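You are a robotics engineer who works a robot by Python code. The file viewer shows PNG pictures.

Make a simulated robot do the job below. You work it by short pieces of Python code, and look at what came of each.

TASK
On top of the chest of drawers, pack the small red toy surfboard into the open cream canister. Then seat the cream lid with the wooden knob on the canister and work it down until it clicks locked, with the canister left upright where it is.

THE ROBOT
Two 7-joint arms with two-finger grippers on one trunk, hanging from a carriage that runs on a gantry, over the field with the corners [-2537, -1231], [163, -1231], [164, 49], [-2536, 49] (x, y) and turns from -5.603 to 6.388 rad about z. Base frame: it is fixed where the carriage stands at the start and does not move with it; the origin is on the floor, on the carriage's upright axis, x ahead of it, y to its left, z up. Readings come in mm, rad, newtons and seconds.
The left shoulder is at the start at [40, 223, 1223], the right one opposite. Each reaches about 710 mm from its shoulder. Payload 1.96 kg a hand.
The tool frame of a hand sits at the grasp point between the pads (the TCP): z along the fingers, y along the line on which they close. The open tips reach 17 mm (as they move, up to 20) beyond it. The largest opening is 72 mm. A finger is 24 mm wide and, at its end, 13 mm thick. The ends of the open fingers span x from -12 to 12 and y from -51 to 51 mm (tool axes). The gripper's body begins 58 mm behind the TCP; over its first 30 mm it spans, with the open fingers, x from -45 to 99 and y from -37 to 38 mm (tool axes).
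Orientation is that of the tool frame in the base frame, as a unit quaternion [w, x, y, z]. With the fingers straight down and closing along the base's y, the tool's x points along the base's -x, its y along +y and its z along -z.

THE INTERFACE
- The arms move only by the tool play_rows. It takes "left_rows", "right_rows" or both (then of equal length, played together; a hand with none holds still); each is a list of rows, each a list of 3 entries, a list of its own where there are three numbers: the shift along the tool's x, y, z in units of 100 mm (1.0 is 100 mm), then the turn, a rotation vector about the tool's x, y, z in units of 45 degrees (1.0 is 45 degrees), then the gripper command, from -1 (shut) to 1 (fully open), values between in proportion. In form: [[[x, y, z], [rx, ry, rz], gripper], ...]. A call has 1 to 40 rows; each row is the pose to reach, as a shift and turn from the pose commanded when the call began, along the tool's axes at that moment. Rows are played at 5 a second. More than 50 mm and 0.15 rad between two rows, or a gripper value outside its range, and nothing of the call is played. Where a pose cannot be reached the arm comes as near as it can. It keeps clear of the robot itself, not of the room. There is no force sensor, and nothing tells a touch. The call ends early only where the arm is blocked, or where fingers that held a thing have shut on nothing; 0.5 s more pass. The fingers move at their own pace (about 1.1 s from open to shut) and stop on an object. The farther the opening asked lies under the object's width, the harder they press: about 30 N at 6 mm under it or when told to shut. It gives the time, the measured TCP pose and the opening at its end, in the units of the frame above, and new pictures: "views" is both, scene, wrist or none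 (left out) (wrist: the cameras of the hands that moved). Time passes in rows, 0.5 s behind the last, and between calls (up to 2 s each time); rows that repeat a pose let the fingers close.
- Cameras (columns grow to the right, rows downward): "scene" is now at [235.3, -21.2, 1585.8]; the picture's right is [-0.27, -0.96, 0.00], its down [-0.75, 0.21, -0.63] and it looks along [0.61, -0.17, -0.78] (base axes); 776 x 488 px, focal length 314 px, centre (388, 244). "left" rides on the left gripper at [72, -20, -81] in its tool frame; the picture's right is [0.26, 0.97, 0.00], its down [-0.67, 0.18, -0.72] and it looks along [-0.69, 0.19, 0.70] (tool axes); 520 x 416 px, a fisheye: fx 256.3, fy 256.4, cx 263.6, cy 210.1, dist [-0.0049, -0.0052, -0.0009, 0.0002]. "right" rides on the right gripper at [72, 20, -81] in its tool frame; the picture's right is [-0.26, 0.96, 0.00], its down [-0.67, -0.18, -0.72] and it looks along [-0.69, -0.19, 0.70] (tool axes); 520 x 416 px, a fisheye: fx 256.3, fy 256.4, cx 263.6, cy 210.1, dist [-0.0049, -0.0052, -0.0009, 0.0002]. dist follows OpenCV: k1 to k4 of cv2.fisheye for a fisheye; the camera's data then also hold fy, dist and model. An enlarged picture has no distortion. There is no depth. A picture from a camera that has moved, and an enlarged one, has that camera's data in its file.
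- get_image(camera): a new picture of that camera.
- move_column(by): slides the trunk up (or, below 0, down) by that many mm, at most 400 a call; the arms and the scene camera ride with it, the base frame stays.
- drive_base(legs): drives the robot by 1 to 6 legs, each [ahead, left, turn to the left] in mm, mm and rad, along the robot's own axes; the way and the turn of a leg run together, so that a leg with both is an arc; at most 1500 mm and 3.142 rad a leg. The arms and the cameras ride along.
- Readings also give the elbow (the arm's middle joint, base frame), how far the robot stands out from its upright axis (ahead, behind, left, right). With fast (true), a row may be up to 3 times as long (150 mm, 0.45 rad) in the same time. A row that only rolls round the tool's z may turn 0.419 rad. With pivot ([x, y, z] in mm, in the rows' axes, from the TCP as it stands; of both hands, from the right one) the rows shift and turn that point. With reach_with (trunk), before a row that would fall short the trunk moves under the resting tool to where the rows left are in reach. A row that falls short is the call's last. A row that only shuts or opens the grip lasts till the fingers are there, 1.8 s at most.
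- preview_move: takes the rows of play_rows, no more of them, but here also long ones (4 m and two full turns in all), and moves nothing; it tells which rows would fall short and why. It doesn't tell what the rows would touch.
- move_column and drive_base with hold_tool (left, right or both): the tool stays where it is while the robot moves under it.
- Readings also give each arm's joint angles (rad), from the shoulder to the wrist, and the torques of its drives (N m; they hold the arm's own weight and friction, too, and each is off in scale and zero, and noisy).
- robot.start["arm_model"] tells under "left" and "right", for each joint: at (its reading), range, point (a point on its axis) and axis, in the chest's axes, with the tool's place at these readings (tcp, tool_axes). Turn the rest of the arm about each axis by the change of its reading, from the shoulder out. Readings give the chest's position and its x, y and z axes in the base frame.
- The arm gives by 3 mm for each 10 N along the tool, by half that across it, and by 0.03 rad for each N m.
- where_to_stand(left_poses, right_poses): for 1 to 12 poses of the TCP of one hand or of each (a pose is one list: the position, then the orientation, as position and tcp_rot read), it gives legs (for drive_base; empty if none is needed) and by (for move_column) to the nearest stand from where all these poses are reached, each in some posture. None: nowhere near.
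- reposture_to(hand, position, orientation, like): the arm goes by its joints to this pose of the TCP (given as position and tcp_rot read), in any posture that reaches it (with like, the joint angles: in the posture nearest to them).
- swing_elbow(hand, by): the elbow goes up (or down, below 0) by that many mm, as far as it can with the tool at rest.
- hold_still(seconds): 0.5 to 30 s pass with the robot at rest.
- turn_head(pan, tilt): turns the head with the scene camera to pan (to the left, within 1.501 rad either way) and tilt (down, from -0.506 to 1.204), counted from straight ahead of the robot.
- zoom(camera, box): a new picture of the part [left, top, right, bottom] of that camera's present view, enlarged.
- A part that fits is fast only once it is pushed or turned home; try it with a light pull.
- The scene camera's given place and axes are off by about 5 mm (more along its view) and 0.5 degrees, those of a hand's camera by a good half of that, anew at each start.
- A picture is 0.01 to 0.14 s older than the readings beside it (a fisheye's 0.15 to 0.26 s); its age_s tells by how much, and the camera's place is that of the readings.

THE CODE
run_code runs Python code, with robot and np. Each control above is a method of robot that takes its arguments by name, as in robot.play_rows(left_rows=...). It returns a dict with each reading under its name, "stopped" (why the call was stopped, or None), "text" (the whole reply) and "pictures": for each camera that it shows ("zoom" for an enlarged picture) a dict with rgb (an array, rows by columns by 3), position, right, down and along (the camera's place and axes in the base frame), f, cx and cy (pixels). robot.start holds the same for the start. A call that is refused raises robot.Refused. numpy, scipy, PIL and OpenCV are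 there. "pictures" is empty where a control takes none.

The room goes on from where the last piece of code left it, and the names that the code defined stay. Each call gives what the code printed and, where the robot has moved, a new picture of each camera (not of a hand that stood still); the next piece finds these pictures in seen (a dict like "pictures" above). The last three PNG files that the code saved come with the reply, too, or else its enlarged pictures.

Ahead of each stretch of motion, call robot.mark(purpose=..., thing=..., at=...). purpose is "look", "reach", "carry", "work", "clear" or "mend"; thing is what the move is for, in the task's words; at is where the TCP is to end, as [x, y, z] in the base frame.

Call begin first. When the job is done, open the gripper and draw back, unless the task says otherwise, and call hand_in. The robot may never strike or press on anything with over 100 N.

Request:
begin()

```text
The code runs in /workdir/runs/start0.
t: 0.0
left_position: [323.9, 217.0, 1123.2]
left_tcp_rot: [0.0, 0.001, 1.0, -0.001]
left_gripper_width: 71.7
left_joint angles: [2.957, 0.016, 0.035, 2.194, 0.03, -0.764, 0.01]
left_joint torques: [7.79, 0.2, -0.1, -4.45, 0.0, 0.02, 0.03]
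left_elbow: [114.0, 227.2, 1474.9]
right_position: [397.0, -425.1, 1126.8]
right_tcp_rot: [0.0, 0.0, 1.0, 0.0]
right_gripper_width: 71.9
right_joint angles: [2.609, 0.251, -0.478, 1.566, -0.079, -0.993, -0.468]
right_joint torques: [7.46, -5.08, -0.3, -3.56, 0.09, 0.02, 0.02]
right_elbow: [186.2, -300.2, 1426.2]
trunk travel left (down, up): [-546.0, 294.0]
robot x, y, heading: [0.1, -3.2, -0.001]
stands out: [445.0, 94.0, 275.0, 476.0]
chest position: [0.9, -0.2, 1223.7]
chest axes: [[1.0, 0.0, 0.0], [0.0, 1.0, 0.0], [0.0, 0.0, 1.0]]
head pan, tilt: [-0.274, 0.89]
at 0 s; pictures: scene, right, left
```

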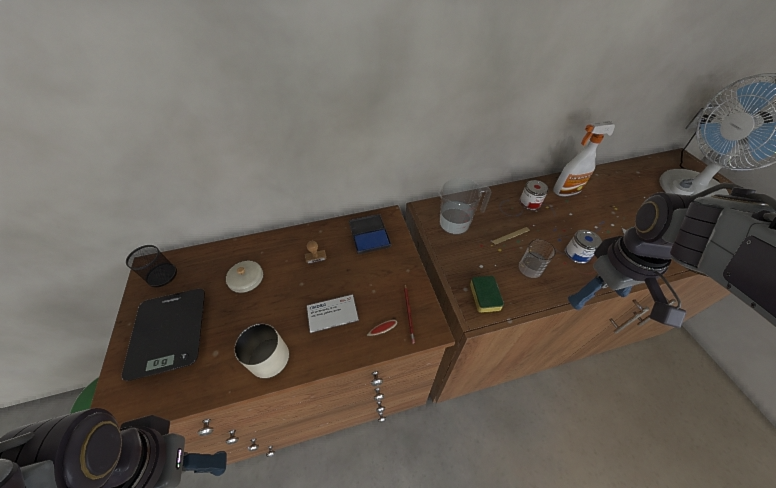

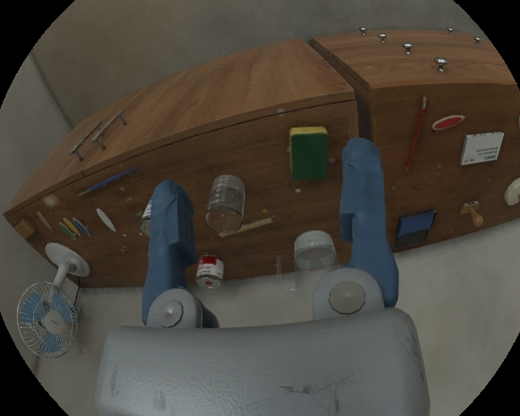

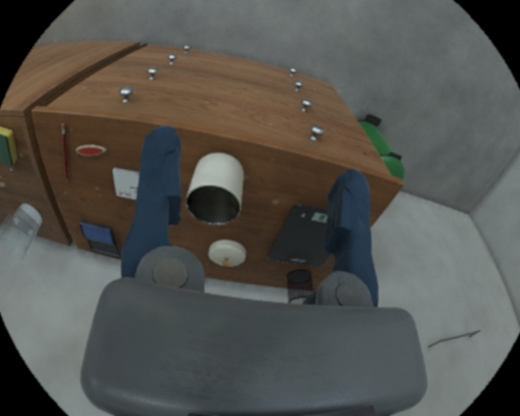

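```python
from PIL import Image
print(robot.start.keys())
for k,p in robot.start['pictures'].items():
    print(k,{a:b for a,b in p.items() if a!='rgb'})
print(robot.start['arm_model'])
Z={}
Z['can']=robot.zoom(camera='scene',box=[212,305,312,385])['pictures']['zoom']
Z['lid']=robot.zoom(camera='scene',box=[205,245,285,305])['pictures']['zoom']
Z['surf']=robot.zoom(camera='scene',box=[342,298,422,358])['pictures']['zoom']
for k,p in Z.items():
    print(k,p['rgb'].shape,{a:b for a,b in p.items() if a!='rgb'})
```

```text
dict_keys(['stopped', 'text', 't', 'left_position', 'left_tcp_rot', 'left_gripper_width', 'left_joint angles', 'left_joint torques', 'left_elbow', 'right_position', 'right_tcp_rot', 'right_gripper_width', 'right_joint angles', 'right_joint torques', 'right_elbow', 'trunk travel left (down, up)', 'robot x, y, heading', 'stands out', 'chest position', 'chest axes', 'head pan, tilt', 'pictures', 'arm_model'])
scene {'position': array([ 235.3,  -21.2, 1585.8]), 'right': array([-0.2709, -0.9626,  0.    ]), 'down': array([-0.7486,  0.2107, -0.6287]), 'along': array([ 0.6051, -0.1703, -0.7777]), 'f': 314.4, 'cx': 388.0, 'cy': 244.0, 'age_s': 0.041}
right {'position': array([ 325.3, -402.9, 1206.4]), 'right': array([0.2626, 0.9649, 0.002 ]), 'down': array([ 0.6739, -0.185 ,  0.7153]), 'along': array([ 0.6906, -0.1865, -0.6988]), 'f': 256.3, 'cx': 263.6, 'cy': 210.1, 'fy': 256.4, 'dist': array([-0.0049, -0.0052, -0.0009,  0.0002]), 'model': 'fisheye', 'age_s': 0.204}
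left {'position': array([ 252.9,  198.3, 1203.4]), 'right': array([-2.620e-01,  9.651e-01,  7.000e-04]), 'down': array([0.6751, 0.1829, 0.7147]), 'along': array([ 0.6896,  0.1877, -0.6994]), 'f': 256.3, 'cx': 263.6, 'cy': 210.1, 'fy': 256.4, 'dist': array([-0.0049, -0.0052, -0.0009,  0.0002]), 'model': 'fisheye', 'age_s': 0.234}
{'left': {'at': [2.95729, 0.01588, 0.03508, 2.19405, 0.03054, -0.76376, 0.01047], 'range': [[-1.15192, 2.96706], [-0.40143, 2.56563], [-2.56563, 2.56563], [0.03491, 2.51327], [-1.46608, 1.46608], [-2.00713, 2.00713], [-3.00197, 3.00197]], 'point': [[40.0, 157.9, 0.0], [40.0, 222.7, 0.0], [54.3, 223.9, 76.9], [115.0, 225.9, 251.1], [276.0, 217.9, 123.0], [324.0, 217.4, 72.9], [324.0, 217.4, 17.9]], 'axis': [[0.0, -1.0, 0.0], [-0.9831, 0.0, 0.1832], [-0.1832, -0.0159, -0.983], [0.0316, 0.9993, -0.0221], [0.7223, -0.0075, 0.6916], [-0.0105, -0.9999, 0.0], [0.0, 0.0, 1.0]], 'slides': [False, False, False, False, False, False, False], 'tcp': [324.0, 217.4, -100.1], 'tool_axes': [[-1.0, 0.0, 0.0], [0.0, 1.0, 0.0], [0.0, 0.0, -1.0]]}, 'right': {'at': [2.60962, 0.25133, -0.47752, 1.56591, -0.07819, -0.99274, -0.46775], 'range': [[-1.15192, 2.96706], [-0.40143, 2.56563], [-2.56563, 2.56563], [0.03491, 2.51327], [-1.46608, 1.46608], [-2.00713, 2.00713], [-3.00197, 3.00197]], 'point': [[40.0, -157.9, 0.0], [40.0, -222.7, 0.0], [78.4, -242.1, 65.3], [187.6, -299.8, 202.3], [346.0, -397.7, 114.4], [397.9, -424.0, 76.5], [397.9, -424.0, 21.5]], 'axis': [[0.0, -1.0, 0.0], [0.8618, 0.0, -0.5072], [0.4912, -0.2487, 0.8348], [0.5081, 0.8602, -0.0427], [-0.4877, 0.2465, -0.8375], [-0.451, -0.8925, 0.0], [0.0, 0.0, -1.0]], 'slides': [False, False, False, False, False, False, False], 'tcp': [397.9, -424.0, -96.5], 'tool_axes': [[-1.0, 0.0001, 0.0], [0.0001, 1.0, 0.0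], [0.0, 0.0, -1.0]]}}
can (488, 776, 3) {'position': array([ 235.3,  -21.2, 1585.8]), 'right': array([-0.2709, -0.9626,  0.    ]), 'down': array([-0.7486,  0.2107, -0.6287]), 'along': array([ 0.6051, -0.1703, -0.7777]), 'f': 1917.8, 'cx': 1156.6, 'cy': -372.1, 'age_s': 0.041}
lid (488, 776, 3) {'position': array([ 235.3,  -21.2, 1585.8]), 'right': array([-0.2709, -0.9626,  0.    ]), 'down': array([-0.7486,  0.2107, -0.6287]), 'along': array([ 0.6051, -0.1703, -0.7777]), 'f': 2557.1, 'cx': 1551.1, 'cy': -8.1, 'age_s': 0.041}
surf (488, 776, 3) {'position': array([ 235.3,  -21.2, 1585.8]), 'right': array([-0.2709, -0.9626,  0.    ]), 'down': array([-0.7486,  0.2107, -0.6287]), 'along': array([ 0.6051, -0.1703, -0.7777]), 'f': 2557.1, 'cx': 436.8, 'cy': -439.2, 'age_s': 0.041}
at 0 s; pictures: 002_zoom.png, 003_zoom.png, 004_zoom.png
```

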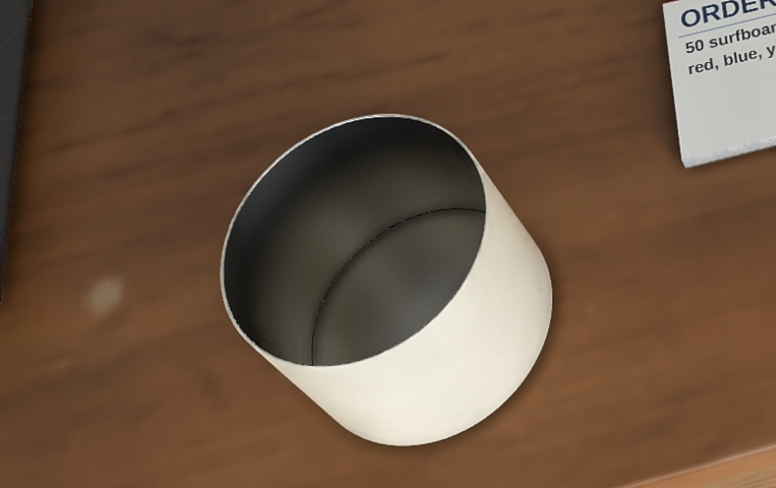

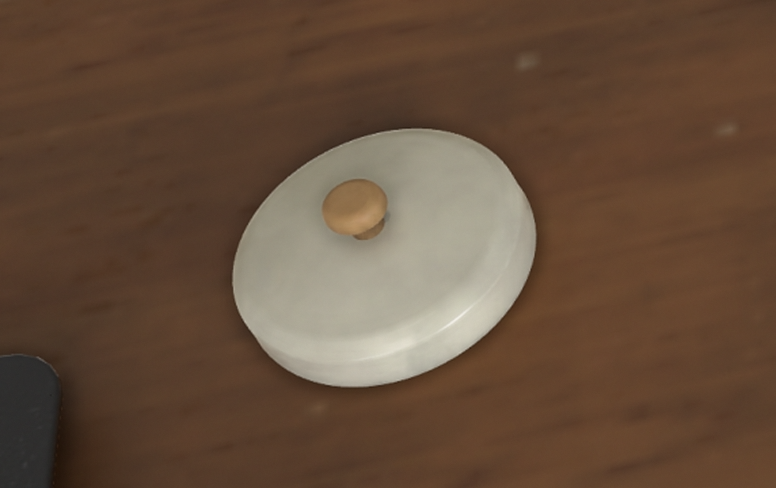

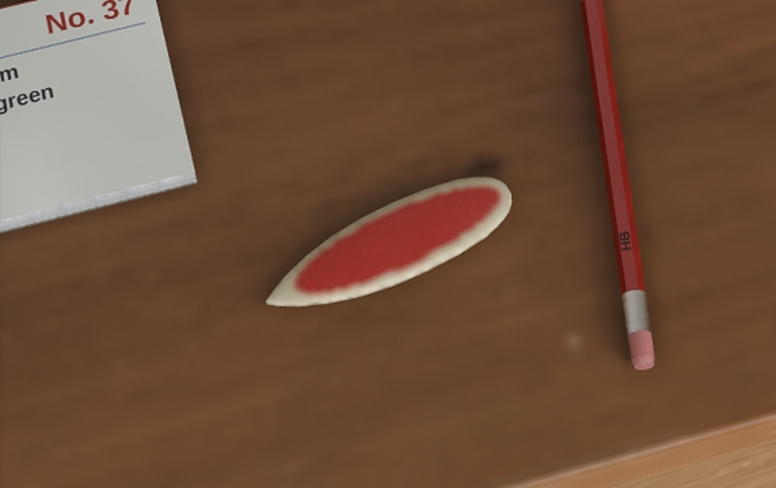

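```python
Z['Lcan']=robot.zoom(camera='left',box=[165,145,265,230])['pictures']['zoom']
Z['Llid']=robot.zoom(camera='left',box=[190,225,265,285])['pictures']['zoom']
Z['Rsurf']=robot.zoom(camera='right',box=[410,90,490,155])['pictures']['zoom']
for k in ['Lcan','Llid','Rsurf']:
    p=Z[k]
    print(k,p['rgb'].shape,{a:b for a,b in p.items() if a!='rgb'})
```

```text
Lcan (520, 520, 3) {'position': array([ 252.9,  198.3, 1203.4]), 'right': array([-2.620e-01,  9.651e-01,  7.000e-04]), 'down': array([0.6751, 0.1829, 0.7147]), 'along': array([ 0.6896,  0.1877, -0.6994]), 'f': 1236.2, 'cx': 512.8, 'cy': 378.3, 'age_s': 0.234}
Llid (520, 520, 3) {'position': array([ 252.9,  198.3, 1203.4]), 'right': array([-2.620e-01,  9.651e-01,  7.000e-04]), 'down': array([0.6751, 0.1829, 0.7147]), 'along': array([ 0.6896,  0.1877, -0.6994]), 'f': 1675.6, 'cx': 510.3, 'cy': -48.6, 'age_s': 0.234}
Rsurf (520, 520, 3) {'position': array([ 325.3, -402.9, 1206.4]), 'right': array([0.2626, 0.9649, 0.002 ]), 'down': array([ 0.6739, -0.185 ,  0.7153]), 'along': array([ 0.6906, -0.1865, -0.6988]), 'f': 689.9, 'cx': -453.3, 'cy': 603.1, 'age_s': 0.204}
at 0 s; pictures: 005_zoom.png, 006_zoom.png, 007_zoom.png
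```

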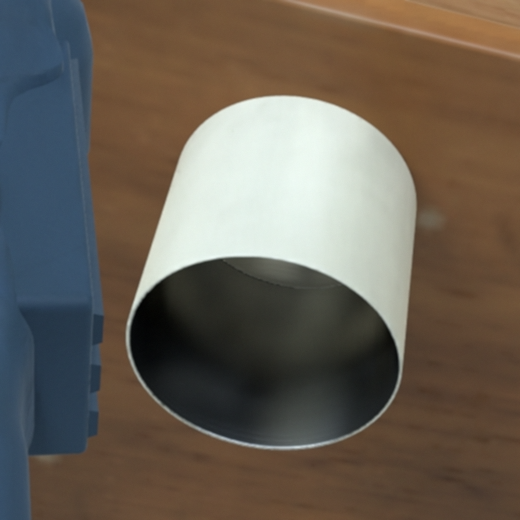

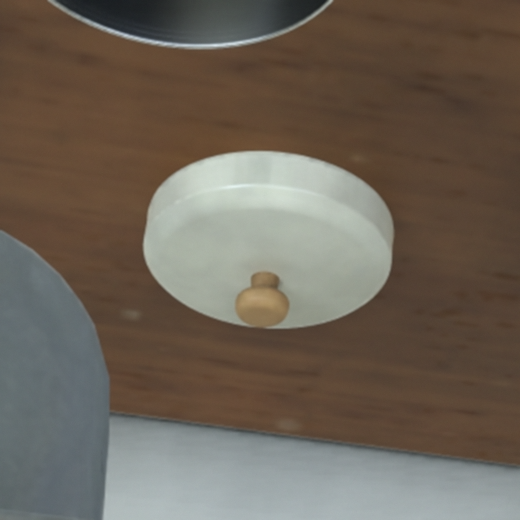

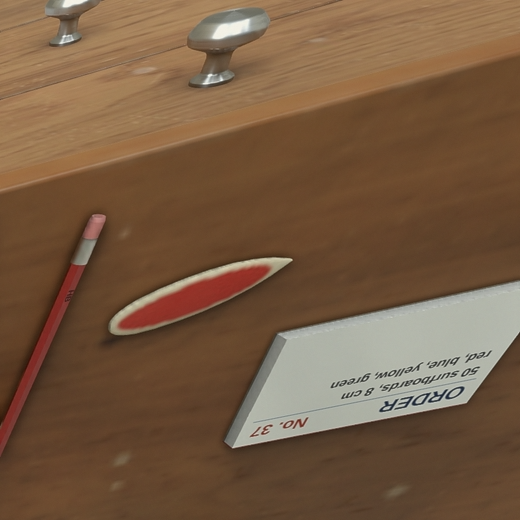

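```python
import cv2
from scipy.optimize import least_squares
from scipy.spatial.transform import Rotation as Rot
def ray(p,u,v):
    if p.get('model')=='fisheye':
        K=np.array([[p['f'],0,p['cx']],[0,p['fy'],p['cy']],[0,0,1.]])
        x,y=cv2.fisheye.undistortPoints(np.array([[[u,v]]],float),K,np.array(p['dist'],float))[0,0]
    else:
        x=(u-p['cx'])/p['f'];y=(v-p['cy'])/p['f']
    d=x*p['right']+y*p['down']+p['along']
    return np.array(p['position'],float),d/np.linalg.norm(d)
def proj(p,X):
    X=np.atleast_2d(X)-p['position']
    c=np.stack([X@p['right'],X@p['down'],X@p['along']],1)
    if p.get('model')=='fisheye':
        K=np.array([[p['f'],0,p['cx']],[0,p['fy'],p['cy']],[0,0,1.]])
        return cv2.fisheye.projectPoints(c[None].astype(float),np.zeros(3),np.zeros(3),K,np.array(p['dist'],float))[0][0]
    return np.stack([p['cx']+p['f']*c[:,0]/c[:,2],p['cy']+p['f']*c[:,1]/c[:,2]],1)
def tri(*obs):
    A=np.zeros((3,3));b=np.zeros(3);R=[]
    for p,u,v in obs:
        o,d=ray(p,u,v);M=np.eye(3)-np.outer(d,d);A+=M;b+=M@o;R.append((o,M))
    X=np.linalg.solve(A,b)
    return X.round(1),[round(float(np.linalg.norm(M@(X-o))),1) for o,M in R]
def onz(p,u,v,z):
    o,d=ray(p,u,v);return o+d*(z-o[2])/d[2]
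Z['Lsurf']=robot.zoom(camera='left',box=[50,115,130,190])['pictures']['zoom']
print('tip',tri((Z['surf'],266,302),(Z['Rsurf'],293,260)))
print('tail',tri((Z['surf'],510,192),(Z['Rsurf'],109,329)))
print('spot',tri((Z['surf'],573,341),(Z['Rsurf'],125,232)))
print('knob',tri((Z['lid'],354,205),(Z['Llid'],262,308)))
print('spot',tri((Z['can'],104,296),(Z['Lcan'],430,219)))
print('spot',tri((Z['lid'],527,61),(Z['Llid'],288,424)))
print('spot',tri((Z['lid'],727,129),(Z['Llid'],130,315)))
```

```text
tip (array([558.3, -56.9, 822.8]), [0.1, 0.1])
tail (array([ 572.9, -140.5,  823.9]), [0.6, 0.6])
spot (array([ 521.1, -145.3,  820.4]), [0.2, 0.2])
knob (array([847.7, 253.2, 828.4]), [2.6, 2.6])
spot (array([565. , 265.8, 853.9]), [36.8, 36.8])
spot (array([908.3, 235.4, 831.3]), [45.2, 45.2])
spot (array([884.6, 165.9, 801.2]), [41.4, 41.4])
at 0 s; pictures: 008_zoom.png
```

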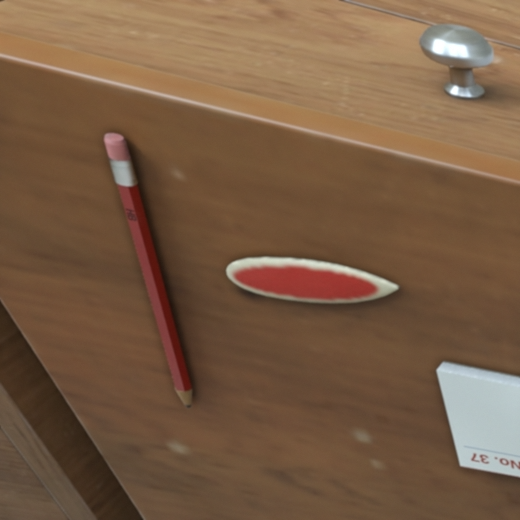

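```python
for n,a,b,c in [('tip',(266,302),(293,260),(399,287)),('tail',(510,192),(109,329),(226,271)),('spot',(573,341),(125,232),(178,175))]:
    S=(Z['surf'],*a);R_=(Z['Rsurf'],*b);L=(Z['Lsurf'],*c)
    print(n,tri(S,R_),tri(S,L),tri(R_,L),tri(S,R_,L))
for k,u,v in [('lid',527,61),('lid',727,129),('lid',318,407),('Llid',288,424),('Llid',130,315),('Llid',357,157),('can',104,296),('Lcan',430,219)]:
    print(k,onz(Z[k],u,v,818).round(1))
Z['Sscale']=robot.zoom(camera='scene',box=[110,255,310,390])['pictures']['zoom']
Z['Lscale']=robot.zoom(camera='left',box=[200,180,340,300])['pictures']['zoom']
```

```text
tip (array([558.3, -56.9, 822.8]), [0.1, 0.1]) (array([571.3, -58.7, 790.4]), [0.6, 0.6]) (array([561.1, -47.9, 809.9]), [4.4, 4.4]) (array([561.6, -51.9, 810.8]), [5.8, 4.8, 6.2])
tail (array([ 572.9, -140.5,  823.9]), [0.6, 0.6]) (array([ 585.2, -145.9,  791.5]), [1.4, 1.4]) (array([ 576.2, -133.3,  809.6]), [5.6, 5.6]) (array([ 576.5, -136.9,  810.6]), [5.5, 5.8, 7.0])
spot (array([ 521.1, -145.3,  820.4]), [0.2, 0.2]) (array([ 532. , -150.5,  790.1]), [0.6, 0.6]) (array([ 524.1, -137.6,  806.7]), [3.3, 3.3]) (array([ 524.5, -141.6,  807.8]), [5.8, 4.2, 5.4])
lid [905.2 192.2 818. ]
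lid [852.5 121.9 818. ]
lid [771.3 265.1 818. ]
Llid [961.  284.4 818. ]
Llid [886.8 204.2 818. ]
Llid [754.6 275.1 818. ]
can [615.1 311.1 818. ]
Lcan [554.9 246.7 818. ]
at 0 s; pictures: 009_zoom.png, 010_zoom.png
```

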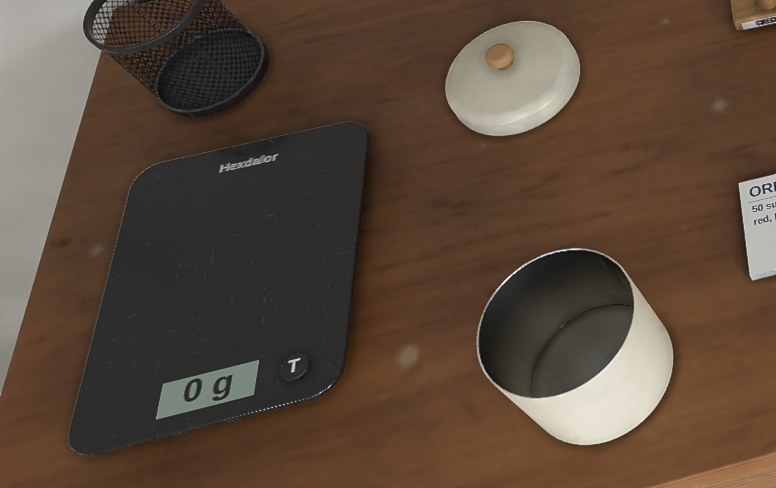

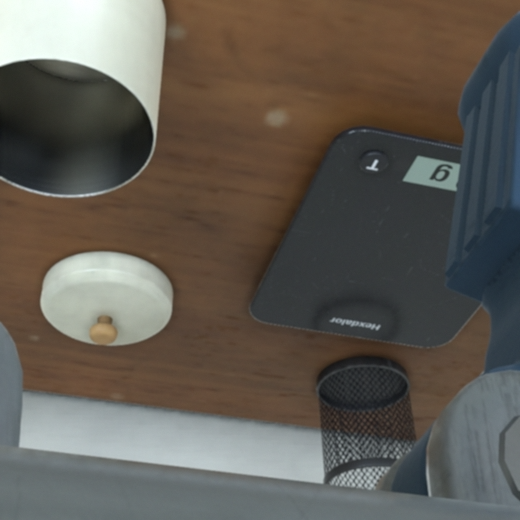

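```python
T={'scene':[],'left':[],'right':[]}
for x in range(100,620,130):
    for y in range(170,400,80):
        T['scene'].append(robot.zoom(camera='scene',box=[x,y,x+150,y+94])['pictures']['zoom'])
for x in range(0,400,100):
    for y in range(90,290,100):
        T['left'].append(robot.zoom(camera='left',box=[x,y,x+110,y+110])['pictures']['zoom'])
for x in range(110,420,100):
    for y in range(80,280,100):
        T['right'].append(robot.zoom(camera='right',box=[x,y,x+110,y+110])['pictures']['zoom'])
def ortho(pics,z,xr=(450,1000),yr=(-650,560),s=1.0):
    xs=np.arange(xr[1],xr[0],-s);ys=np.arange(yr[1],yr[0],-s)
    X,Y=np.meshgrid(xs,ys,indexing='ij')
    P=np.stack([X.ravel(),Y.ravel(),np.full(X.size,z)],1)
    out=np.zeros(X.shape+(3,),np.uint8)
    for p in pics:
        uv=proj(p,P).reshape(X.shape+(2,)).astype(np.float32)
        h,w=p['rgb'].shape[:2]
        m=(uv[...,0]>1)&(uv[...,0]<w-2)&(uv[...,1]>1)&(uv[...,1]<h-2)
        im=cv2.remap(p['rgb'],uv[...,0],uv[...,1],cv2.INTER_LINEAR)
        out[m]=im[m]
    return out
O={k:ortho(T[k],806) for k in T}
for k in O: Image.fromarray(O[k]).save(f'o_{k}.png')
```

```text
at 0 s; pictures: o_scene.png, o_left.png, o_right.png
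```

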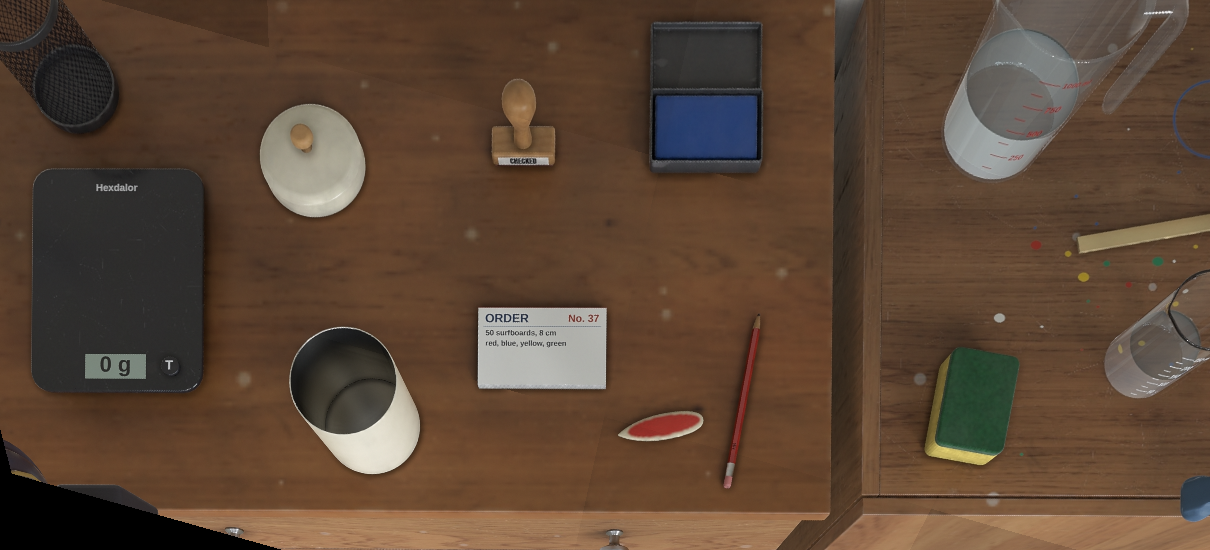

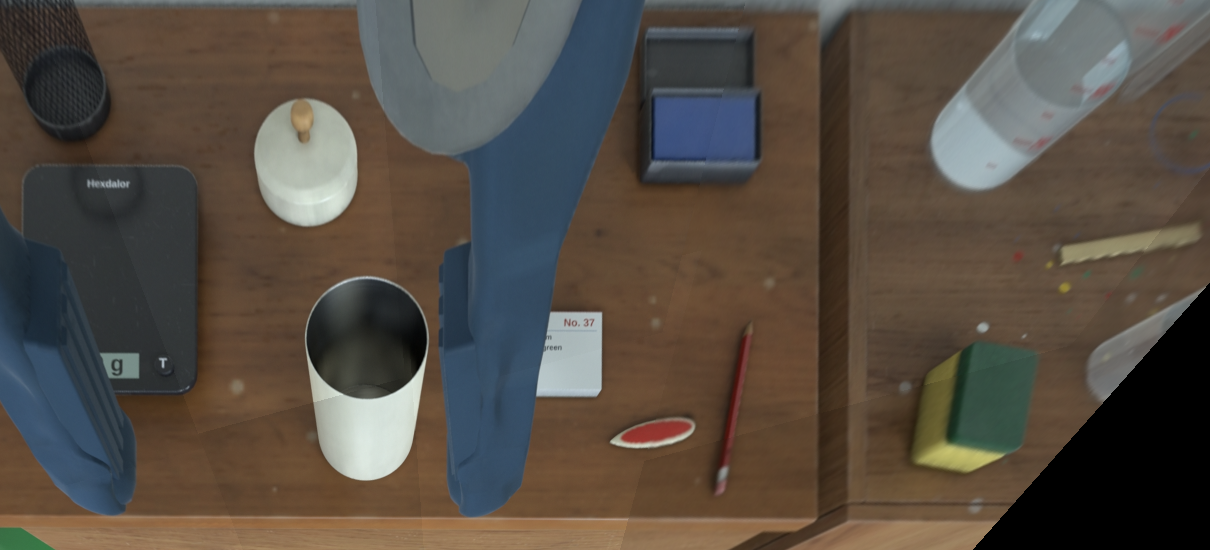

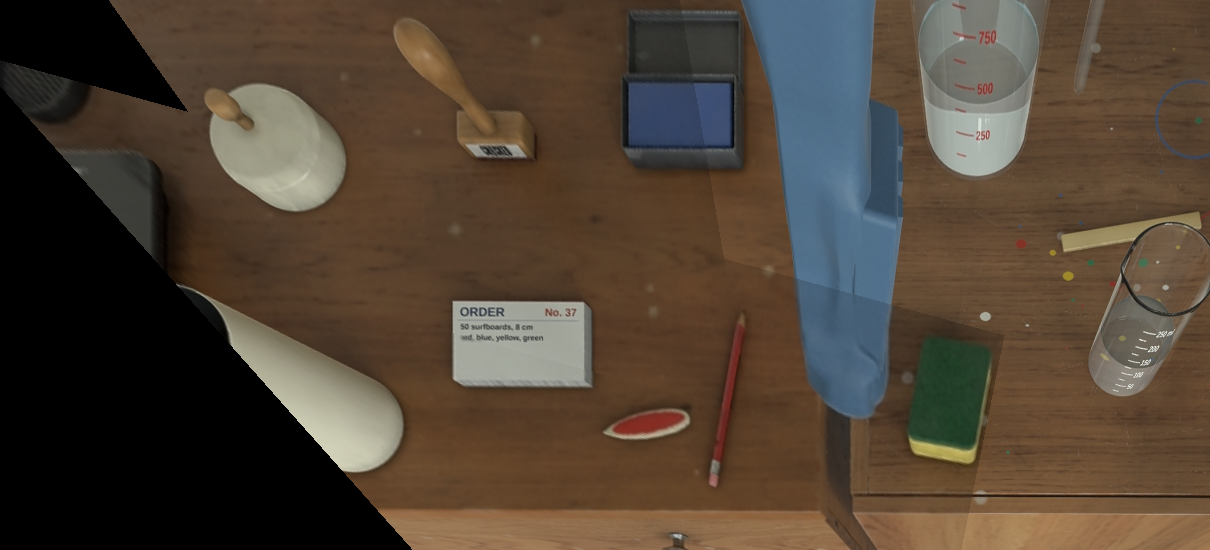

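```python
P0=robot.start['pictures']
def Rcam(p): 
    R=np.stack([p['right'],p['down'],p['along']],1); U,_,V=np.linalg.svd(R); return U@V
def camdir(p,X):
    d=Rcam(p).T@(np.array(X)-p['position']);return d/np.linalg.norm(d)
pts={'A':((782,272),(768,283),(768,270)),'B':((666,313),(655,324),(653,311)),'C':((664,290),(653,300),(650,288)),'D':((709,473),(699,479),(696,472)),
'E':((471,234),None,(455,229)),'F':((244,379),(237,387),None),'G':((365,85),(356,94),(344,77)),'H':((552,47),None,(535,41)),'I':((610,222),(599,232),(595,219)),
'r':((1036,245),(1018,257),(1021,244)),'y':((1083,277),(1064,287),(1068,276)),'w':((999,318),(982,327),(985,316)),'g':((920,379),(905,387),(907,378)),
'_T':((169,365),(163,363),None),'_tip':((618.5,435),(610.5,442),(603,433))}
OBS=[] # (point, camera, view id, pic, dir in cam)
for n,uv in pts.items():
    for c,q in zip(['scene','left','right'],uv):
        if q: OBS.append((n,c,c+'0',P0[c],camdir(P0[c],[1000-q[1],560-q[0],806])))
def corr(p,e):
    R=Rcam(p);R2=R@Rot.from_rotvec(e[3:]).as_matrix()
    q=dict(p);q['position']=np.array(p['position'])+R@e[:3];q['right'],q['down'],q['along']=R2.T
    return q
PRI={'scene':np.array([3,3,6,.006,.006,.006]),'left':np.array([2,2,3,.004,.004,.004]),'right':np.array([2,2,3,.004,.004,.004])}
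def bundle(OBS):
    names=sorted({o[0] for o in OBS});views=sorted({o[2] for o in OBS});cams=['scene','left','right']
    X0=[]
    for n in names:
        o=[o for o in OBS if o[0]==n][0];d=Rcam(o[3])@o[4];c=o[3]['position'];X0.append(c+d*(806-c[2])/d[2])
    x0=np.r_[np.zeros(18),np.zeros(6*len(views)),806,806,np.ravel(X0)]
    nv=6*len(views)
    def un(x): return dict(zip(cams,x[:18].reshape(3,6))),dict(zip(views,x[18:18+nv].reshape(-1,6))),x[18+nv:20+nv],dict(zip(names,x[20+nv:].reshape(-1,3)))
    def f(x):
        E,V,z,X=un(x);r=[]
        cache={}
        for n,c,v,p,d in OBS:
            if v not in cache: 
                q=corr(p,E[c]+V[v]);cache[v]=(q['position'],np.stack([q['right'],q['down'],q['along']]))
            o,Rt=cache[v];dd=Rt@(X[n]-o);L=np.linalg.norm(dd)
            r+=list((dd/L-d)*L/0.6)
        for c in cams:r+=list(E[c]/PRI[c])
        for v in views:r+=list(V[v]/np.array([.6,.6,.6,.002,.002,.002]))
        for n in names:
            if n[0].isupper(): r.append((X[n][2]-z[0])/.1)
            elif n[0].islower(): r.append((X[n][2]-z[1])/.1)
        return np.array(r)
    s=least_squares(f,x0,x_scale='jac')
    C=np.linalg.inv(s.jac.T@s.jac)
    print('cost',s.cost,'z',s.x[18+nv:20+nv],'sd',np.sqrt(np.diag(C))[18+nv])
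    return un(s.x)
E,V,zt,X=bundle(OBS)
np.set_printoptions(suppress=True,precision=4)
print(E,V);print({k:v.round(1) for k,v in X.items()})
```

```text
cost 11.899966335975918 z [806.79688082 807.76188754] sd 3.194739221972768
{'scene': array([ 0.3965,  2.371 ,  1.9406, -0.003 , -0.0076,  0.0007]), 'left': array([ 0.0659,  2.2147, -0.0835, -0.0005, -0.0017, -0.0019]), 'right': array([-0.658 , -0.9716,  0.2652,  0.0024, -0.0024, -0.0033])} {'left0': array([ 0.0059,  0.1993, -0.0033, -0.0001, -0.0004, -0.0005]), 'right0': array([-0.0592, -0.0874,  0.0106,  0.0006, -0.0006, -0.0008]), 'scene0': array([ 0.0159,  0.0948,  0.0194, -0.0003, -0.0008,  0.0001])}
{'A': array([ 723.1, -212.1,  806.8]), 'B': array([682.1, -97.9, 806.8]), 'C': array([705.2, -95.4, 806.8]), 'D': array([ 523.9, -140.9,  806.8]), 'E': array([761.7,  96.4, 806.8]), 'F': array([616.5, 322.8, 806.8]), 'G': array([910. , 203.4, 806.8]), 'H': array([946.8,  16.9, 806.8]), 'I': array([773. , -41.3, 806.8]), '_T': array([619.9, 386.6, 827.6]), '_tip': array([560.3, -50.9, 809.2]), 'g': array([ 616.9, -349.1,  807.7]), 'r': array([ 748.9, -462.5,  807.8]), 'w': array([ 677.6, -426.6,  807.8]), 'y': array([ 717.9, -508.9,  807.8])}
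at 0 s; pictures: none, as the robot has not moved
```

```python
from scipy.ndimage import map_coordinates, gaussian_filter
def circ(c,r,a): 
    a=np.asarray(a);return np.stack([c[0]+r*np.cos(a),c[1]+r*np.sin(a),np.full(a.shape,c[2])],1)
def cream(p):
    im=p['rgb'].astype(float)
    return gaussian_filter(im[...,2]/(im[...,0]+5),0.7)
def outline(p,seed,th=0.68):
    m=(cream(p)>th).astype(np.uint8)
    n,l=cv2.connectedComponents(m);m=(l==l[seed[1],seed[0]]).astype(np.uint8)
    c=max(cv2.findContours(m,cv2.RETR_EXTERNAL,cv2.CHAIN_APPROX_NONE)[0],key=len)[:,0].astype(float)
    return c
AA=np.linspace(0,2*np.pi,240,endpoint=False)
def hull_res(p,P3,cont):
    uv=proj(p,P3);h=uv[cv2.convexHull(uv.astype(np.float32),returnPoints=False)[:,0]]
    e=np.roll(h,-1,0)-h;n=np.stack([e[:,1],-e[:,0]],1);n/=np.linalg.norm(n,axis=1)[:,None]+1e-12
    if ((h.mean(0)-h)*n).sum(1).mean()>0:n=-n
    return (cont@n.T-(h*n).sum(1)).max(1)+0.5
def draw(p,curves,cont=None):
    im=p['rgb'].copy()
    for P in curves:
        for u,v in proj(p,P): cv2.circle(im,(int(round(u)),int(round(v))),0,(0,255,0),-1)
    if cont is not None:
        for u,v in cont[::3]: im[int(v),int(u)]=(255,0,255)
    return im
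def side(ims,name):
    h=max(i.shape[0] for i in ims)
    Image.fromarray(np.hstack([np.pad(i,((0,h-i.shape[0]),(0,0),(0,0))) for i in ims])).save(name)
a=corr(Z['can'],E['scene']+V['scene0']);b=corr(Z['Lcan'],E['left']+V['left0'])
ca=outline(a,(450,380));cb=outline(b,(290,170))
def canm(x): return [circ([x[0],x[1],x[3]],x[2],AA),circ([x[0],x[1],x[4]],x[2],AA)]
s=least_squares(lambda x:np.r_[hull_res(a,np.vstack(canm(x)),ca),hull_res(b,np.vstack(canm(x)),cb)],[570,195,47,807,900],loss='cauchy')
print(s.x,np.median(abs(s.fun)));can0=s.x
side([draw(a,canm(s.x),ca),draw(b,canm(s.x),cb)],'c.png')
a=corr(Z['lid'],E['scene']+V['scene0']);b=corr(Z['Llid'],E['left']+V['left0'])
ca=outline(a,(420,280));cb=outline(b,(270,220))
s=least_squares(lambda x:np.r_[hull_res(a,np.vstack(canm(x)),ca),hull_res(b,np.vstack(canm(x)),cb)],[828,252,48,807,827],loss='cauchy')
print(s.x,np.median(abs(s.fun)));lid0=s.x
side([draw(a,canm(s.x),ca),draw(b,canm(s.x),cb)],'l.png')
print(tri((a,355,207),(b,262,306)))
print('knob dia',66/a['f']*((np.array([828,252,850])-a['position'])@a['along']),54/b['f']*((np.array([828,252,850])-b['position'])@b['along']))
a=corr(Z['surf'],E['scene']+V['scene0']);b=corr(Z['Lsurf'],E['left']+V['left0']);c=corr(Z['Rsurf'],E['right']+V['right0'])
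print(tri((a,266,302),(b,399,287),(c,293,260)),tri((a,510,192),(b,226,271),(c,109,329)))
```

```text
[569.0527 194.1942  47.6058 809.1012 901.0043] 0.3421533599946258
[827.5628 252.1371  49.5764 807.0324 823.135 ] 0.5303923893206104
(array([827.4, 252.3, 845.4]), [0.4, 0.4])
knob dia 22.873378858789227 21.084515814014125
(array([561.2, -49.9, 809.1]), [0.4, 0.4, 0.8]) (array([ 576.1, -135. ,  809.2]), [0.6, 1.5, 2.0])
at 0 s; pictures: c.png, l.png
```

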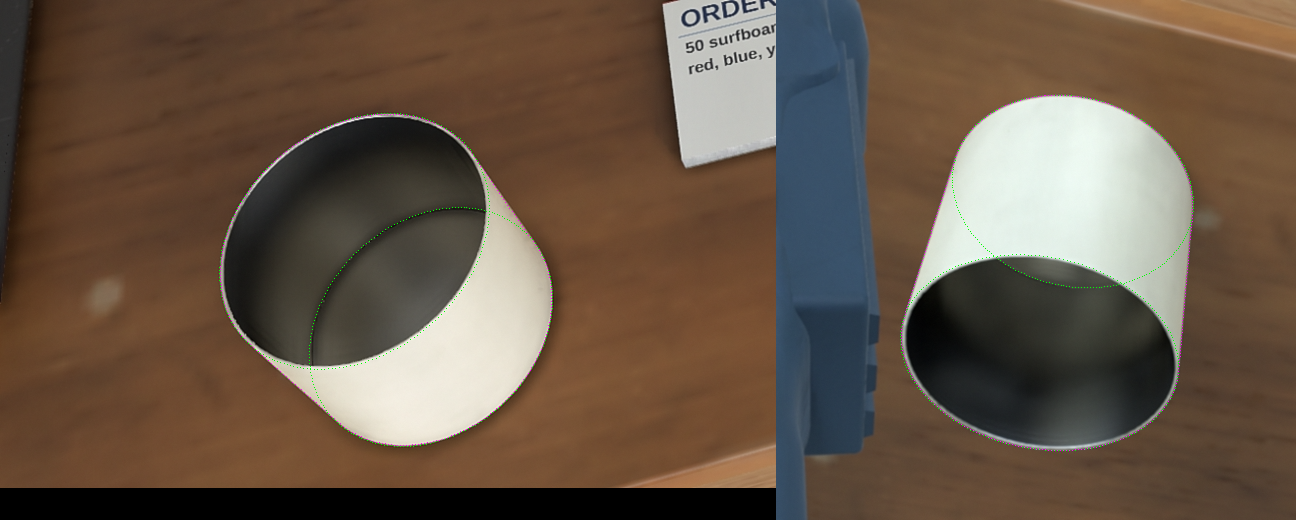

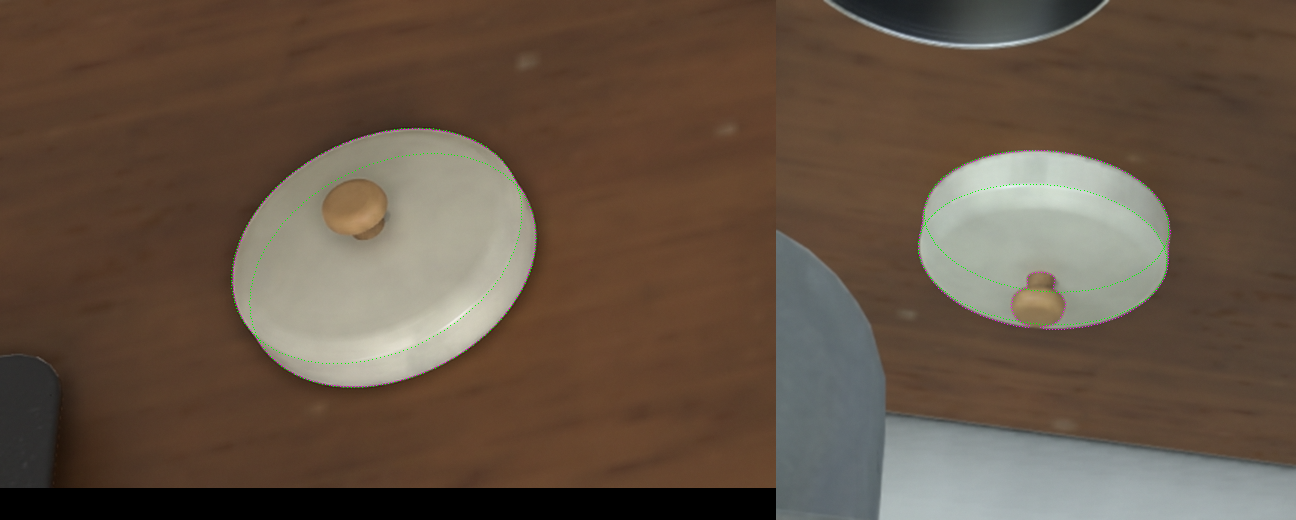

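```python
def Rtool(yaw,lean=0.):
    # yaw: turn of the start orientation about base z; lean>0 raises the camera side
    R0=np.array([[-1,0,0],[0,1,0],[0,0,-1.]])
    return Rot.from_euler('z',yaw,degrees=True).as_matrix()@R0@Rot.from_euler('y',lean,degrees=True).as_matrix()
def quat(R):
    q=Rot.from_matrix(R).as_quat();return [q[3],q[0],q[1],q[2]]
def Rq(q): return Rot.from_quat([q[1],q[2],q[3],q[0]]).as_matrix()
print(Rtool(-80,20))
poses=[([568,-92,828],Rtool(-80,20)),([569,194,960],Rtool(-20)),([569,194,850],Rtool(-20)),([827,252,850],Rtool(0)),([827,252,900],Rtool(0)),([569,194,980],Rtool(0))]
r=robot.where_to_stand(left_poses=[list(map(float,list(p)+quat(R))) for p,R in poses]);print(r['text'])
M=robot.start['arm_model']['left']
def fk(q):
    R=np.eye(3);t=np.zeros(3);pts=[];ax=[]
    for i in range(7):
        p=np.array(M['point'][i]);a=np.array(M['axis'][i]);a=a/np.linalg.norm(a)
        pts.append(R@p+t);ax.append(R@a)
        Ri=Rot.from_rotvec(a*(q[i]-M['at'][i])).as_matrix()
        t=R@(p-Ri@p)+t;R=R@Ri
    return R@np.array(M['tcp'])+t,R@np.array(M['tool_axes']).T,np.array(pts),np.array(ax)
lo,hi=np.array(M['range']).T
def ik(p,R,st,q0):
    Rb=Rot.from_euler('z',st[3]).as_matrix();pl=Rb.T@(np.array(p)-st[:3]);Rl=Rb.T@R
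    def f(q):
        a,b,_,_=fk(q);return np.r_[a-pl,200*Rot.from_matrix(b@Rl.T).as_rotvec(),0.5*((q-(lo+hi)/2)/(hi-lo)*2)**3,0.1*(q-q0)]
    s=least_squares(f,np.clip(q0,lo+.01,hi-.01),bounds=(lo,hi));return s.x,np.linalg.norm(s.fun[:6]),Rb@fk(s.x)[2][3]+st[:3]
for st in [(150,35,1223,-0.9),(150,35,1223,-1.1),(150,35,1120,-0.7),(150,35,1120,-0.9),(150,35,1050,-0.7)]:
    q=np.array(M['at']);print(st)
    for p,R in poses:
        q,e,el=ik(p,R,np.array(st),q);print('  ',q.round(2),round(e,1),el.round(0))
```

```text
[[-0.1632  0.9848 -0.0594]
 [ 0.9254  0.1736  0.3368]
 [ 0.342   0.     -0.9397]]
legs: [[149.9, 45.4, 0.0], [0.0, 0.0, -1.047]]
by: -100.0
(150, 35, 1223, -0.9)
   [ 1.7   0.13  0.3   1.39  0.59 -0.56 -0.8 ] 0.0 [ 532.  -46. 1231.]
   [ 2.19  0.33 -1.17  2.4  -0.74 -0.01 -0.49] 0.0 [ 559.   54. 1353.]
   [ 1.82  0.55 -0.76  2.14 -0.64  0.25 -0.35] 0.0 [ 600.   73. 1256.]
   [ 1.31  1.11  0.17  0.54 -0.1  -0.92 -0.14] 0.0 [ 598.  200. 1166.]
   [ 1.84  1.11 -0.26  0.81 -0.02 -0.88 -0.21] 0.0 [ 605.  201. 1226.]
   [ 2.22  0.27 -1.25  2.43 -0.78 -0.08 -0.15] 0.0 [ 548.   45. 1365.]
(150, 35, 1223, -1.1)
   [ 1.8   0.3   0.11  1.64  0.38 -0.43 -0.66] 0.0 [ 547.  -88. 1252.]
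   [ 2.19  0.63 -1.45  2.41 -0.87  0.01 -0.68] 0.0 [ 596.   38. 1333.]
   [ 1.86  0.9  -0.91  2.15 -0.7   0.27 -0.53] 0.0 [ 626.   71. 1248.]
   [ 1.17  1.39  0.3   0.63 -0.15 -0.87 -0.18] 0.0 [ 612.  181. 1177.]
   [ 1.86  1.33 -0.7   0.73 -0.64 -0.8   0.22] 0.0 [ 618.  174. 1215.]
   [ 2.22  0.57 -1.54  2.44 -0.91 -0.06 -0.35] 0.0 [ 587.   29. 1345.]
(150, 35, 1120, -0.7)
   [ 1.93 -0.06  0.44  1.37  0.79 -0.78 -0.94] 0.0 [ 500.   -3. 1189.]
   [ 2.97  1.16  0.22  2.26  1.47 -0.36 -0.46] 39.8 [ 511.  331. 1224.]
   [ 2.39  0.29 -0.73  2.32 -0.3  -0.07 -0.35] 0.0 [ 523.  133. 1285.]
   [ 1.85  0.82 -0.27  0.74 -0.11 -1.02 -0.05] 0.0 [ 583.  217. 1143.]
   [ 2.04  0.77 -0.44  0.83 -0.21 -1.07  0.02] 0.0 [ 577.  215. 1178.]
   [ 2.54 -0.18 -1.18  2.38 -0.74 -0.53  0.04] 0.0 [ 429.   62. 1329.]
(150, 35, 1120, -0.9)
   [ 2.05  0.17  0.31  1.66  0.65 -0.65 -0.79] 0.0 [ 528.  -24. 1217.]
   [ 2.4   0.03 -1.52  2.47 -0.84 -0.42 -0.53] 0.0 [ 488.   26. 1310.]
   [ 2.12  0.33 -1.16  2.39 -0.8   0.02 -0.48] 0.0 [ 564.   46. 1236.]
   [ 2.05  1.   -0.73  0.89 -0.5  -0.88  0.17] 0.0 [ 604.  190. 1159.]
   [ 2.2   0.94 -0.94  0.91 -0.68 -0.93  0.29] 0.0 [ 599.  187. 1187.]
   [ 2.37 -0.02 -1.61  2.46 -0.92 -0.51 -0.17] 0.0 [ 479.   15. 1309.]
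(150, 35, 1050, -0.7)
   [ 2.14 -0.05  0.44  1.47  0.8  -0.91 -0.95] 0.0 [ 486.   12. 1170.]
   [ 2.97  0.91  0.26  2.09  1.47 -0.65 -0.58] 59.6 [ 496.  297. 1209.]
   [ 2.97  1.29  0.14  2.28  1.47 -0.2  -0.46] 30.0 [ 515.  344. 1120.]
   [ 2.06  0.8  -0.12  0.76  0.54 -1.1  -0.58] 0.0 [ 577.  215. 1110.]
   [ 2.17  0.75 -0.23  0.75  0.57 -1.21 -0.6 ] 0.0 [ 571.  211. 1133.]
   [ 2.97  0.81  0.23  2.    1.47 -0.75 -0.33] 65.1 [ 488.  283. 1226.]
at 0 s; pictures: scene
```

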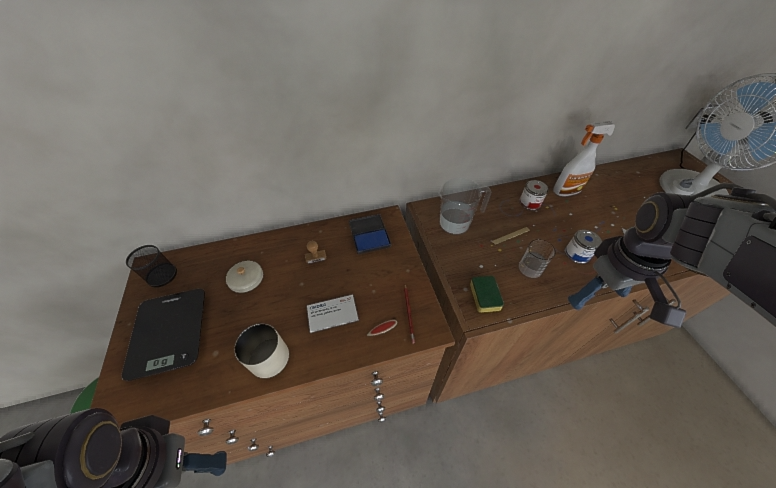

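```python
th=-0.97
Vm=np.array([[np.sin(th)/th,-(1-np.cos(th))/th],[(1-np.cos(th))/th,np.sin(th)/th]])
leg=np.linalg.solve(Vm,[152,38]);print(leg)
robot.mark(purpose='reach',thing='small red toy surfboard',at=[514,-106,1123])
r=robot.drive_base(legs=[[float(leg[0]),float(leg[1]),th]]);print(r['text'])
robot.mark(purpose='look',thing='small red toy surfboard',at=[float(v) for v in r['left_position']])
r=robot.turn_head(pan=1.3,tilt=0.98);print(r['text'])
last=r
```

```text
[121.4608 108.6927]
t: 3.0
left_position: [515.2, -105.5, 1122.5]
left_tcp_rot: [0.001, 0.464, 0.886, 0.0]
left_gripper_width: 71.7
left_joint angles: [2.957, 0.016, 0.035, 2.194, 0.031, -0.764, 0.01]
left_joint torques: [8.26, 0.56, -0.23, -4.32, -0.05, 0.08, 0.02]
left_elbow: [404.2, 71.9, 1475.5]
right_position: [30.3, -533.2, 1127.3]
right_tcp_rot: [0.0, 0.464, 0.886, 0.0]
right_gripper_width: 71.9
right_joint angles: [2.609, 0.251, -0.478, 1.566, -0.079, -0.993, -0.468]
right_joint torques: [7.27, -5.4, -0.4, -3.5, 0.16, -0.02, 0.0]
right_elbow: [13.2, -287.1, 1426.1]
trunk travel left (down, up): [-546.0, 294.0]
robot x, y, heading: [152.6, 31.2, -0.962]
stands out: [445.0, 94.0, 275.0, 476.0]
chest position: [152.7, 36.1, 1222.3]
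chest axes: [[0.5693, -0.8222, -0.0001], [0.8222, 0.5693, 0.0], [0.0001, -0.0001, 1.0]]
head pan, tilt: [-0.274, 0.89]
t: 5.0
left_position: [515.4, -105.8, 1122.6]
left_tcp_rot: [0.001, 0.464, 0.886, 0.0]
left_gripper_width: 71.7
left_joint angles: [2.957, 0.016, 0.035, 2.194, 0.03, -0.764, 0.01]
left_joint torques: [7.77, 0.14, -0.15, -4.45, -0.01, 0.03, 0.0]
left_elbow: [404.2, 71.9, 1475.5]
right_position: [30.4, -533.3, 1127.3]
right_tcp_rot: [0.0, 0.464, 0.886, 0.0]
right_gripper_width: 71.9
right_joint angles: [2.609, 0.251, -0.478, 1.566, -0.079, -0.993, -0.468]
right_joint torques: [7.48, -5.25, -0.46, -3.39, 0.12, 0.02, 0.02]
right_elbow: [13.2, -287.1, 1426.1]
trunk travel left (down, up): [-546.0, 294.0]
robot x, y, heading: [152.7, 31.1, -0.962]
stands out: [445.0, 94.0, 275.0, 476.0]
chest position: [153.0, 36.0, 1222.3]
chest axes: [[0.569, -0.8224, 0.0], [0.8224, 0.569, 0.0], [0.0, 0.0, 1.0]]
head pan, tilt: [1.3, 0.981]
at 5 s; pictures: scene, right, left
```

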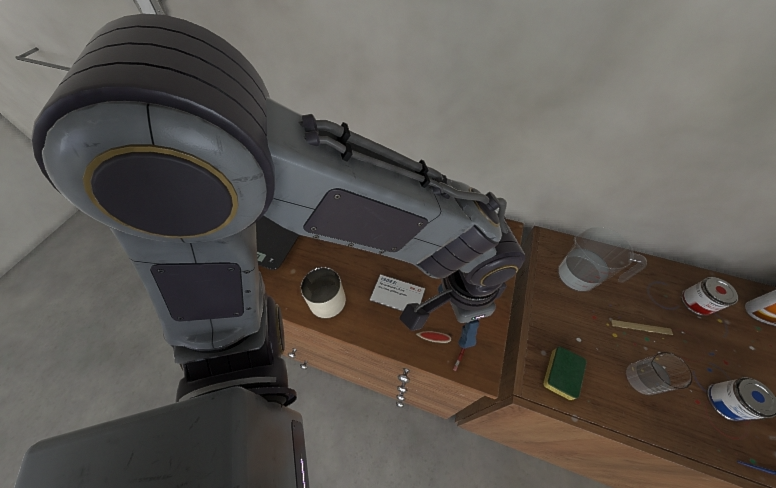

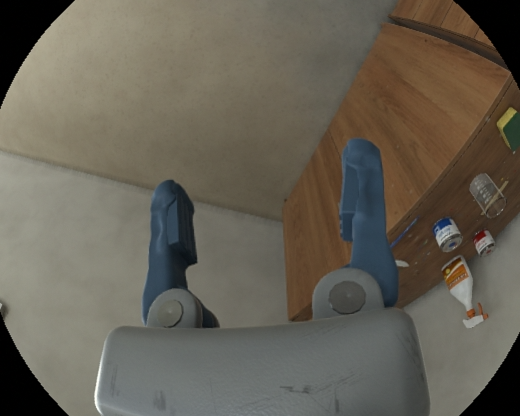

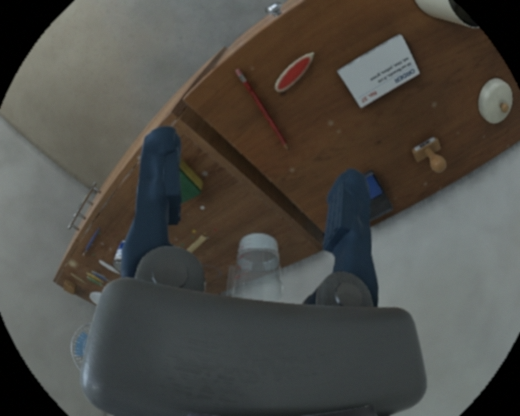

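```python
def patch(p,c,half,s=0.4):
    g=np.arange(-half,half+1e-6,s);Xg,Yg=np.meshgrid(c[0]-g,c[1]-g,indexing='ij')
    uv=proj(p,np.stack([Xg.ravel(),Yg.ravel(),np.full(Xg.size,c[2])],1)).reshape(Xg.shape+(2,)).astype(np.float32)
    h,w=p['rgb'].shape[:2]
    ok=((uv[...,0]>0)&(uv[...,0]<w-1)&(uv[...,1]>0)&(uv[...,1]<h-1)).all()
    return cv2.remap(p['rgb'],uv[...,0],uv[...,1],cv2.INTER_LINEAR),ok
def blob(p,c,half=14):
    im,ok=patch(p,c,half)
    if not ok: return None
    im=im.astype(float)
    if np.percentile(im[...,2]/(im[...,0]+1),98)>0.74 or np.percentile(im[...,0],2)<25: return None
    g=np.log(im[...,2]+im[...,1]+5);d=gaussian_filter(g,5)-gaussian_filter(g,14)
    i,j=np.unravel_index(d.argmax(),d.shape)
    if d.max()<0.04 or min(i,j)<12 or max(i,j)>d.shape[0]-13: return None
    w=np.clip(d-0.5*d.max(),0,None);I,J=np.indices(d.shape);w*=((I-i)**2+(J-j)**2<18**2)
    return np.array([c[0]+half-0.4*(w*I).sum()/w.sum(),c[1]+half-0.4*(w*J).sum()/w.sum(),c[2]])
def zoom_at(cam,pic,P,pad=4,minw=40):
    uv=proj(corr(pic,E[cam]),P);h,w=pic['rgb'].shape[:2]
    a=uv.min(0)-pad;b=uv.max(0)+pad;m=(a+b)/2;hw=np.maximum((b-a)/2,minw/2);a=m-hw;b=m+hw
    box=[int(max(a[0],0)),int(max(a[1],0)),int(min(b[0],w)),int(min(b[1],h))]
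    if box[2]-box[0]<15 or box[3]-box[1]<15: return None
    try: return robot.zoom(camera=cam,box=box)['pictures']['zoom']
    except robot.Refused as e: print(e);return None
SP={k:X[k] for k in 'ABCDEFGH'}
for n,(k,u,v) in {'J':('lid',727,129),'K':('Lcan',430,219),'L':('lid',318,407),'M':('Llid',288,424)}.items():
    SP[n]=onz(corr(Z[k],E['left' if k[0]=='L' else 'scene']),u,v,zt[0])
OBS=[o for o in OBS if not o[0] in SP]
for c in T:
    for n,P in SP.items():
        for t in T[c]:
            q=corr(t,E[c]);b=blob(q,P)
            if b is not None: OBS.append((n,c,c+'0',P0[c],camdir(q,b)));print(c,n,(b-P)[:2].round(1),end='; ');break
def addview(cam,vid):
    pic=robot.get_image(camera=cam)['pictures'][cam]
    for n,P in SP.items():
        if camdir(pic,P)[2]<0.4: continue
        t=zoom_at(cam,pic,circ(P,21,AA[::10]))
        if t is None: continue
        q=corr(t,E[cam]);b=blob(q,P)
        if b is not None: OBS.append((n,cam,vid,t,camdir(q,b)));print(vid,n,(b-P)[:2].round(1),end='; ')
    print();return pic
pl=addview('left','left1');ps=addview('scene','scene1')
def solve():
    global E,V,zt,X
    E,V,zt,X=bundle(OBS)
    for n in SP:
        if n in X: SP[n]=X[n]
    print(E);print(V)
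solve()
Z['L1surf']=zoom_at('left',pl,circ([568,-92,810],55,AA));Z['S1surf']=zoom_at('scene',ps,circ([568,-92,810],55,AA))
side([Z['L1surf']['rgb'],Z['S1surf']['rgb']],'a.png')
```

```text
scene A [ 0.1 -0.7]; scene B [ 0.2 -0.3]; scene C [ 0.  -0.1]; scene D [-0.2  0.1]; scene E [ 0.1 -0.7]; scene F [ 1.  -0.8]; scene G [0.3 0. ]; scene H [ 1.1 -0.9]; scene J [0.1 0.4]; left A [-1.4  0.3]; left B [-1.1  0.4]; left C [-0.9  0.8]; left D [-1.   1.1]; left F [0.2 0. ]; left G [-0.5  1. ]; right A [1.6 0.7]; right B [0.9 0.4]; right C [0.9 0.7]; right E [1.2 0.7]; right G [2.6 3.1]; right H [3.  1.1]; right J [1.8 2.8]; left1 A [-1.2  2.4]; left1 B [-0.8  1.9]; left1 C [-1.2  2.3]; left1 E [-1.7  0. ]; left1 G [-3.2 -0.3]; left1 H [-2.5  0.6]; left1 J [-2.9  0.8]; 
scene1 D [ 2.3 -1. ]; scene1 F [ 3.5 -1.6]; 
cost 9.32413907163046 z [803.5552 803.1513] sd 3.01766667140597
{'scene': array([-0.149 ,  1.7495,  3.1966, -0.0036, -0.0094,  0.0014]), 'left': array([-0.3849,  2.8164,  1.156 , -0.0011,  0.0014, -0.0004]), 'right': array([-0.2006, -0.67  ,  1.5554,  0.0032, -0.0031, -0.0029])}
{'left0': array([ 0.1138,  0.0693,  0.2199,  0.0002,  0.0001, -0.0009]), 'left1': array([-0.1485,  0.1841, -0.1736, -0.0005,  0.0002,  0.0007]), 'right0': array([-0.0181, -0.0603,  0.0622,  0.0008, -0.0008, -0.0007]), 'scene0': array([ 0.0681,  0.0138,  0.0777,  0.0001, -0.0004, -0.0002]), 'scene1': array([-0.074 ,  0.0562, -0.0457, -0.0005, -0.0007,  0.0003])}
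at 5 s; pictures: a.png
```

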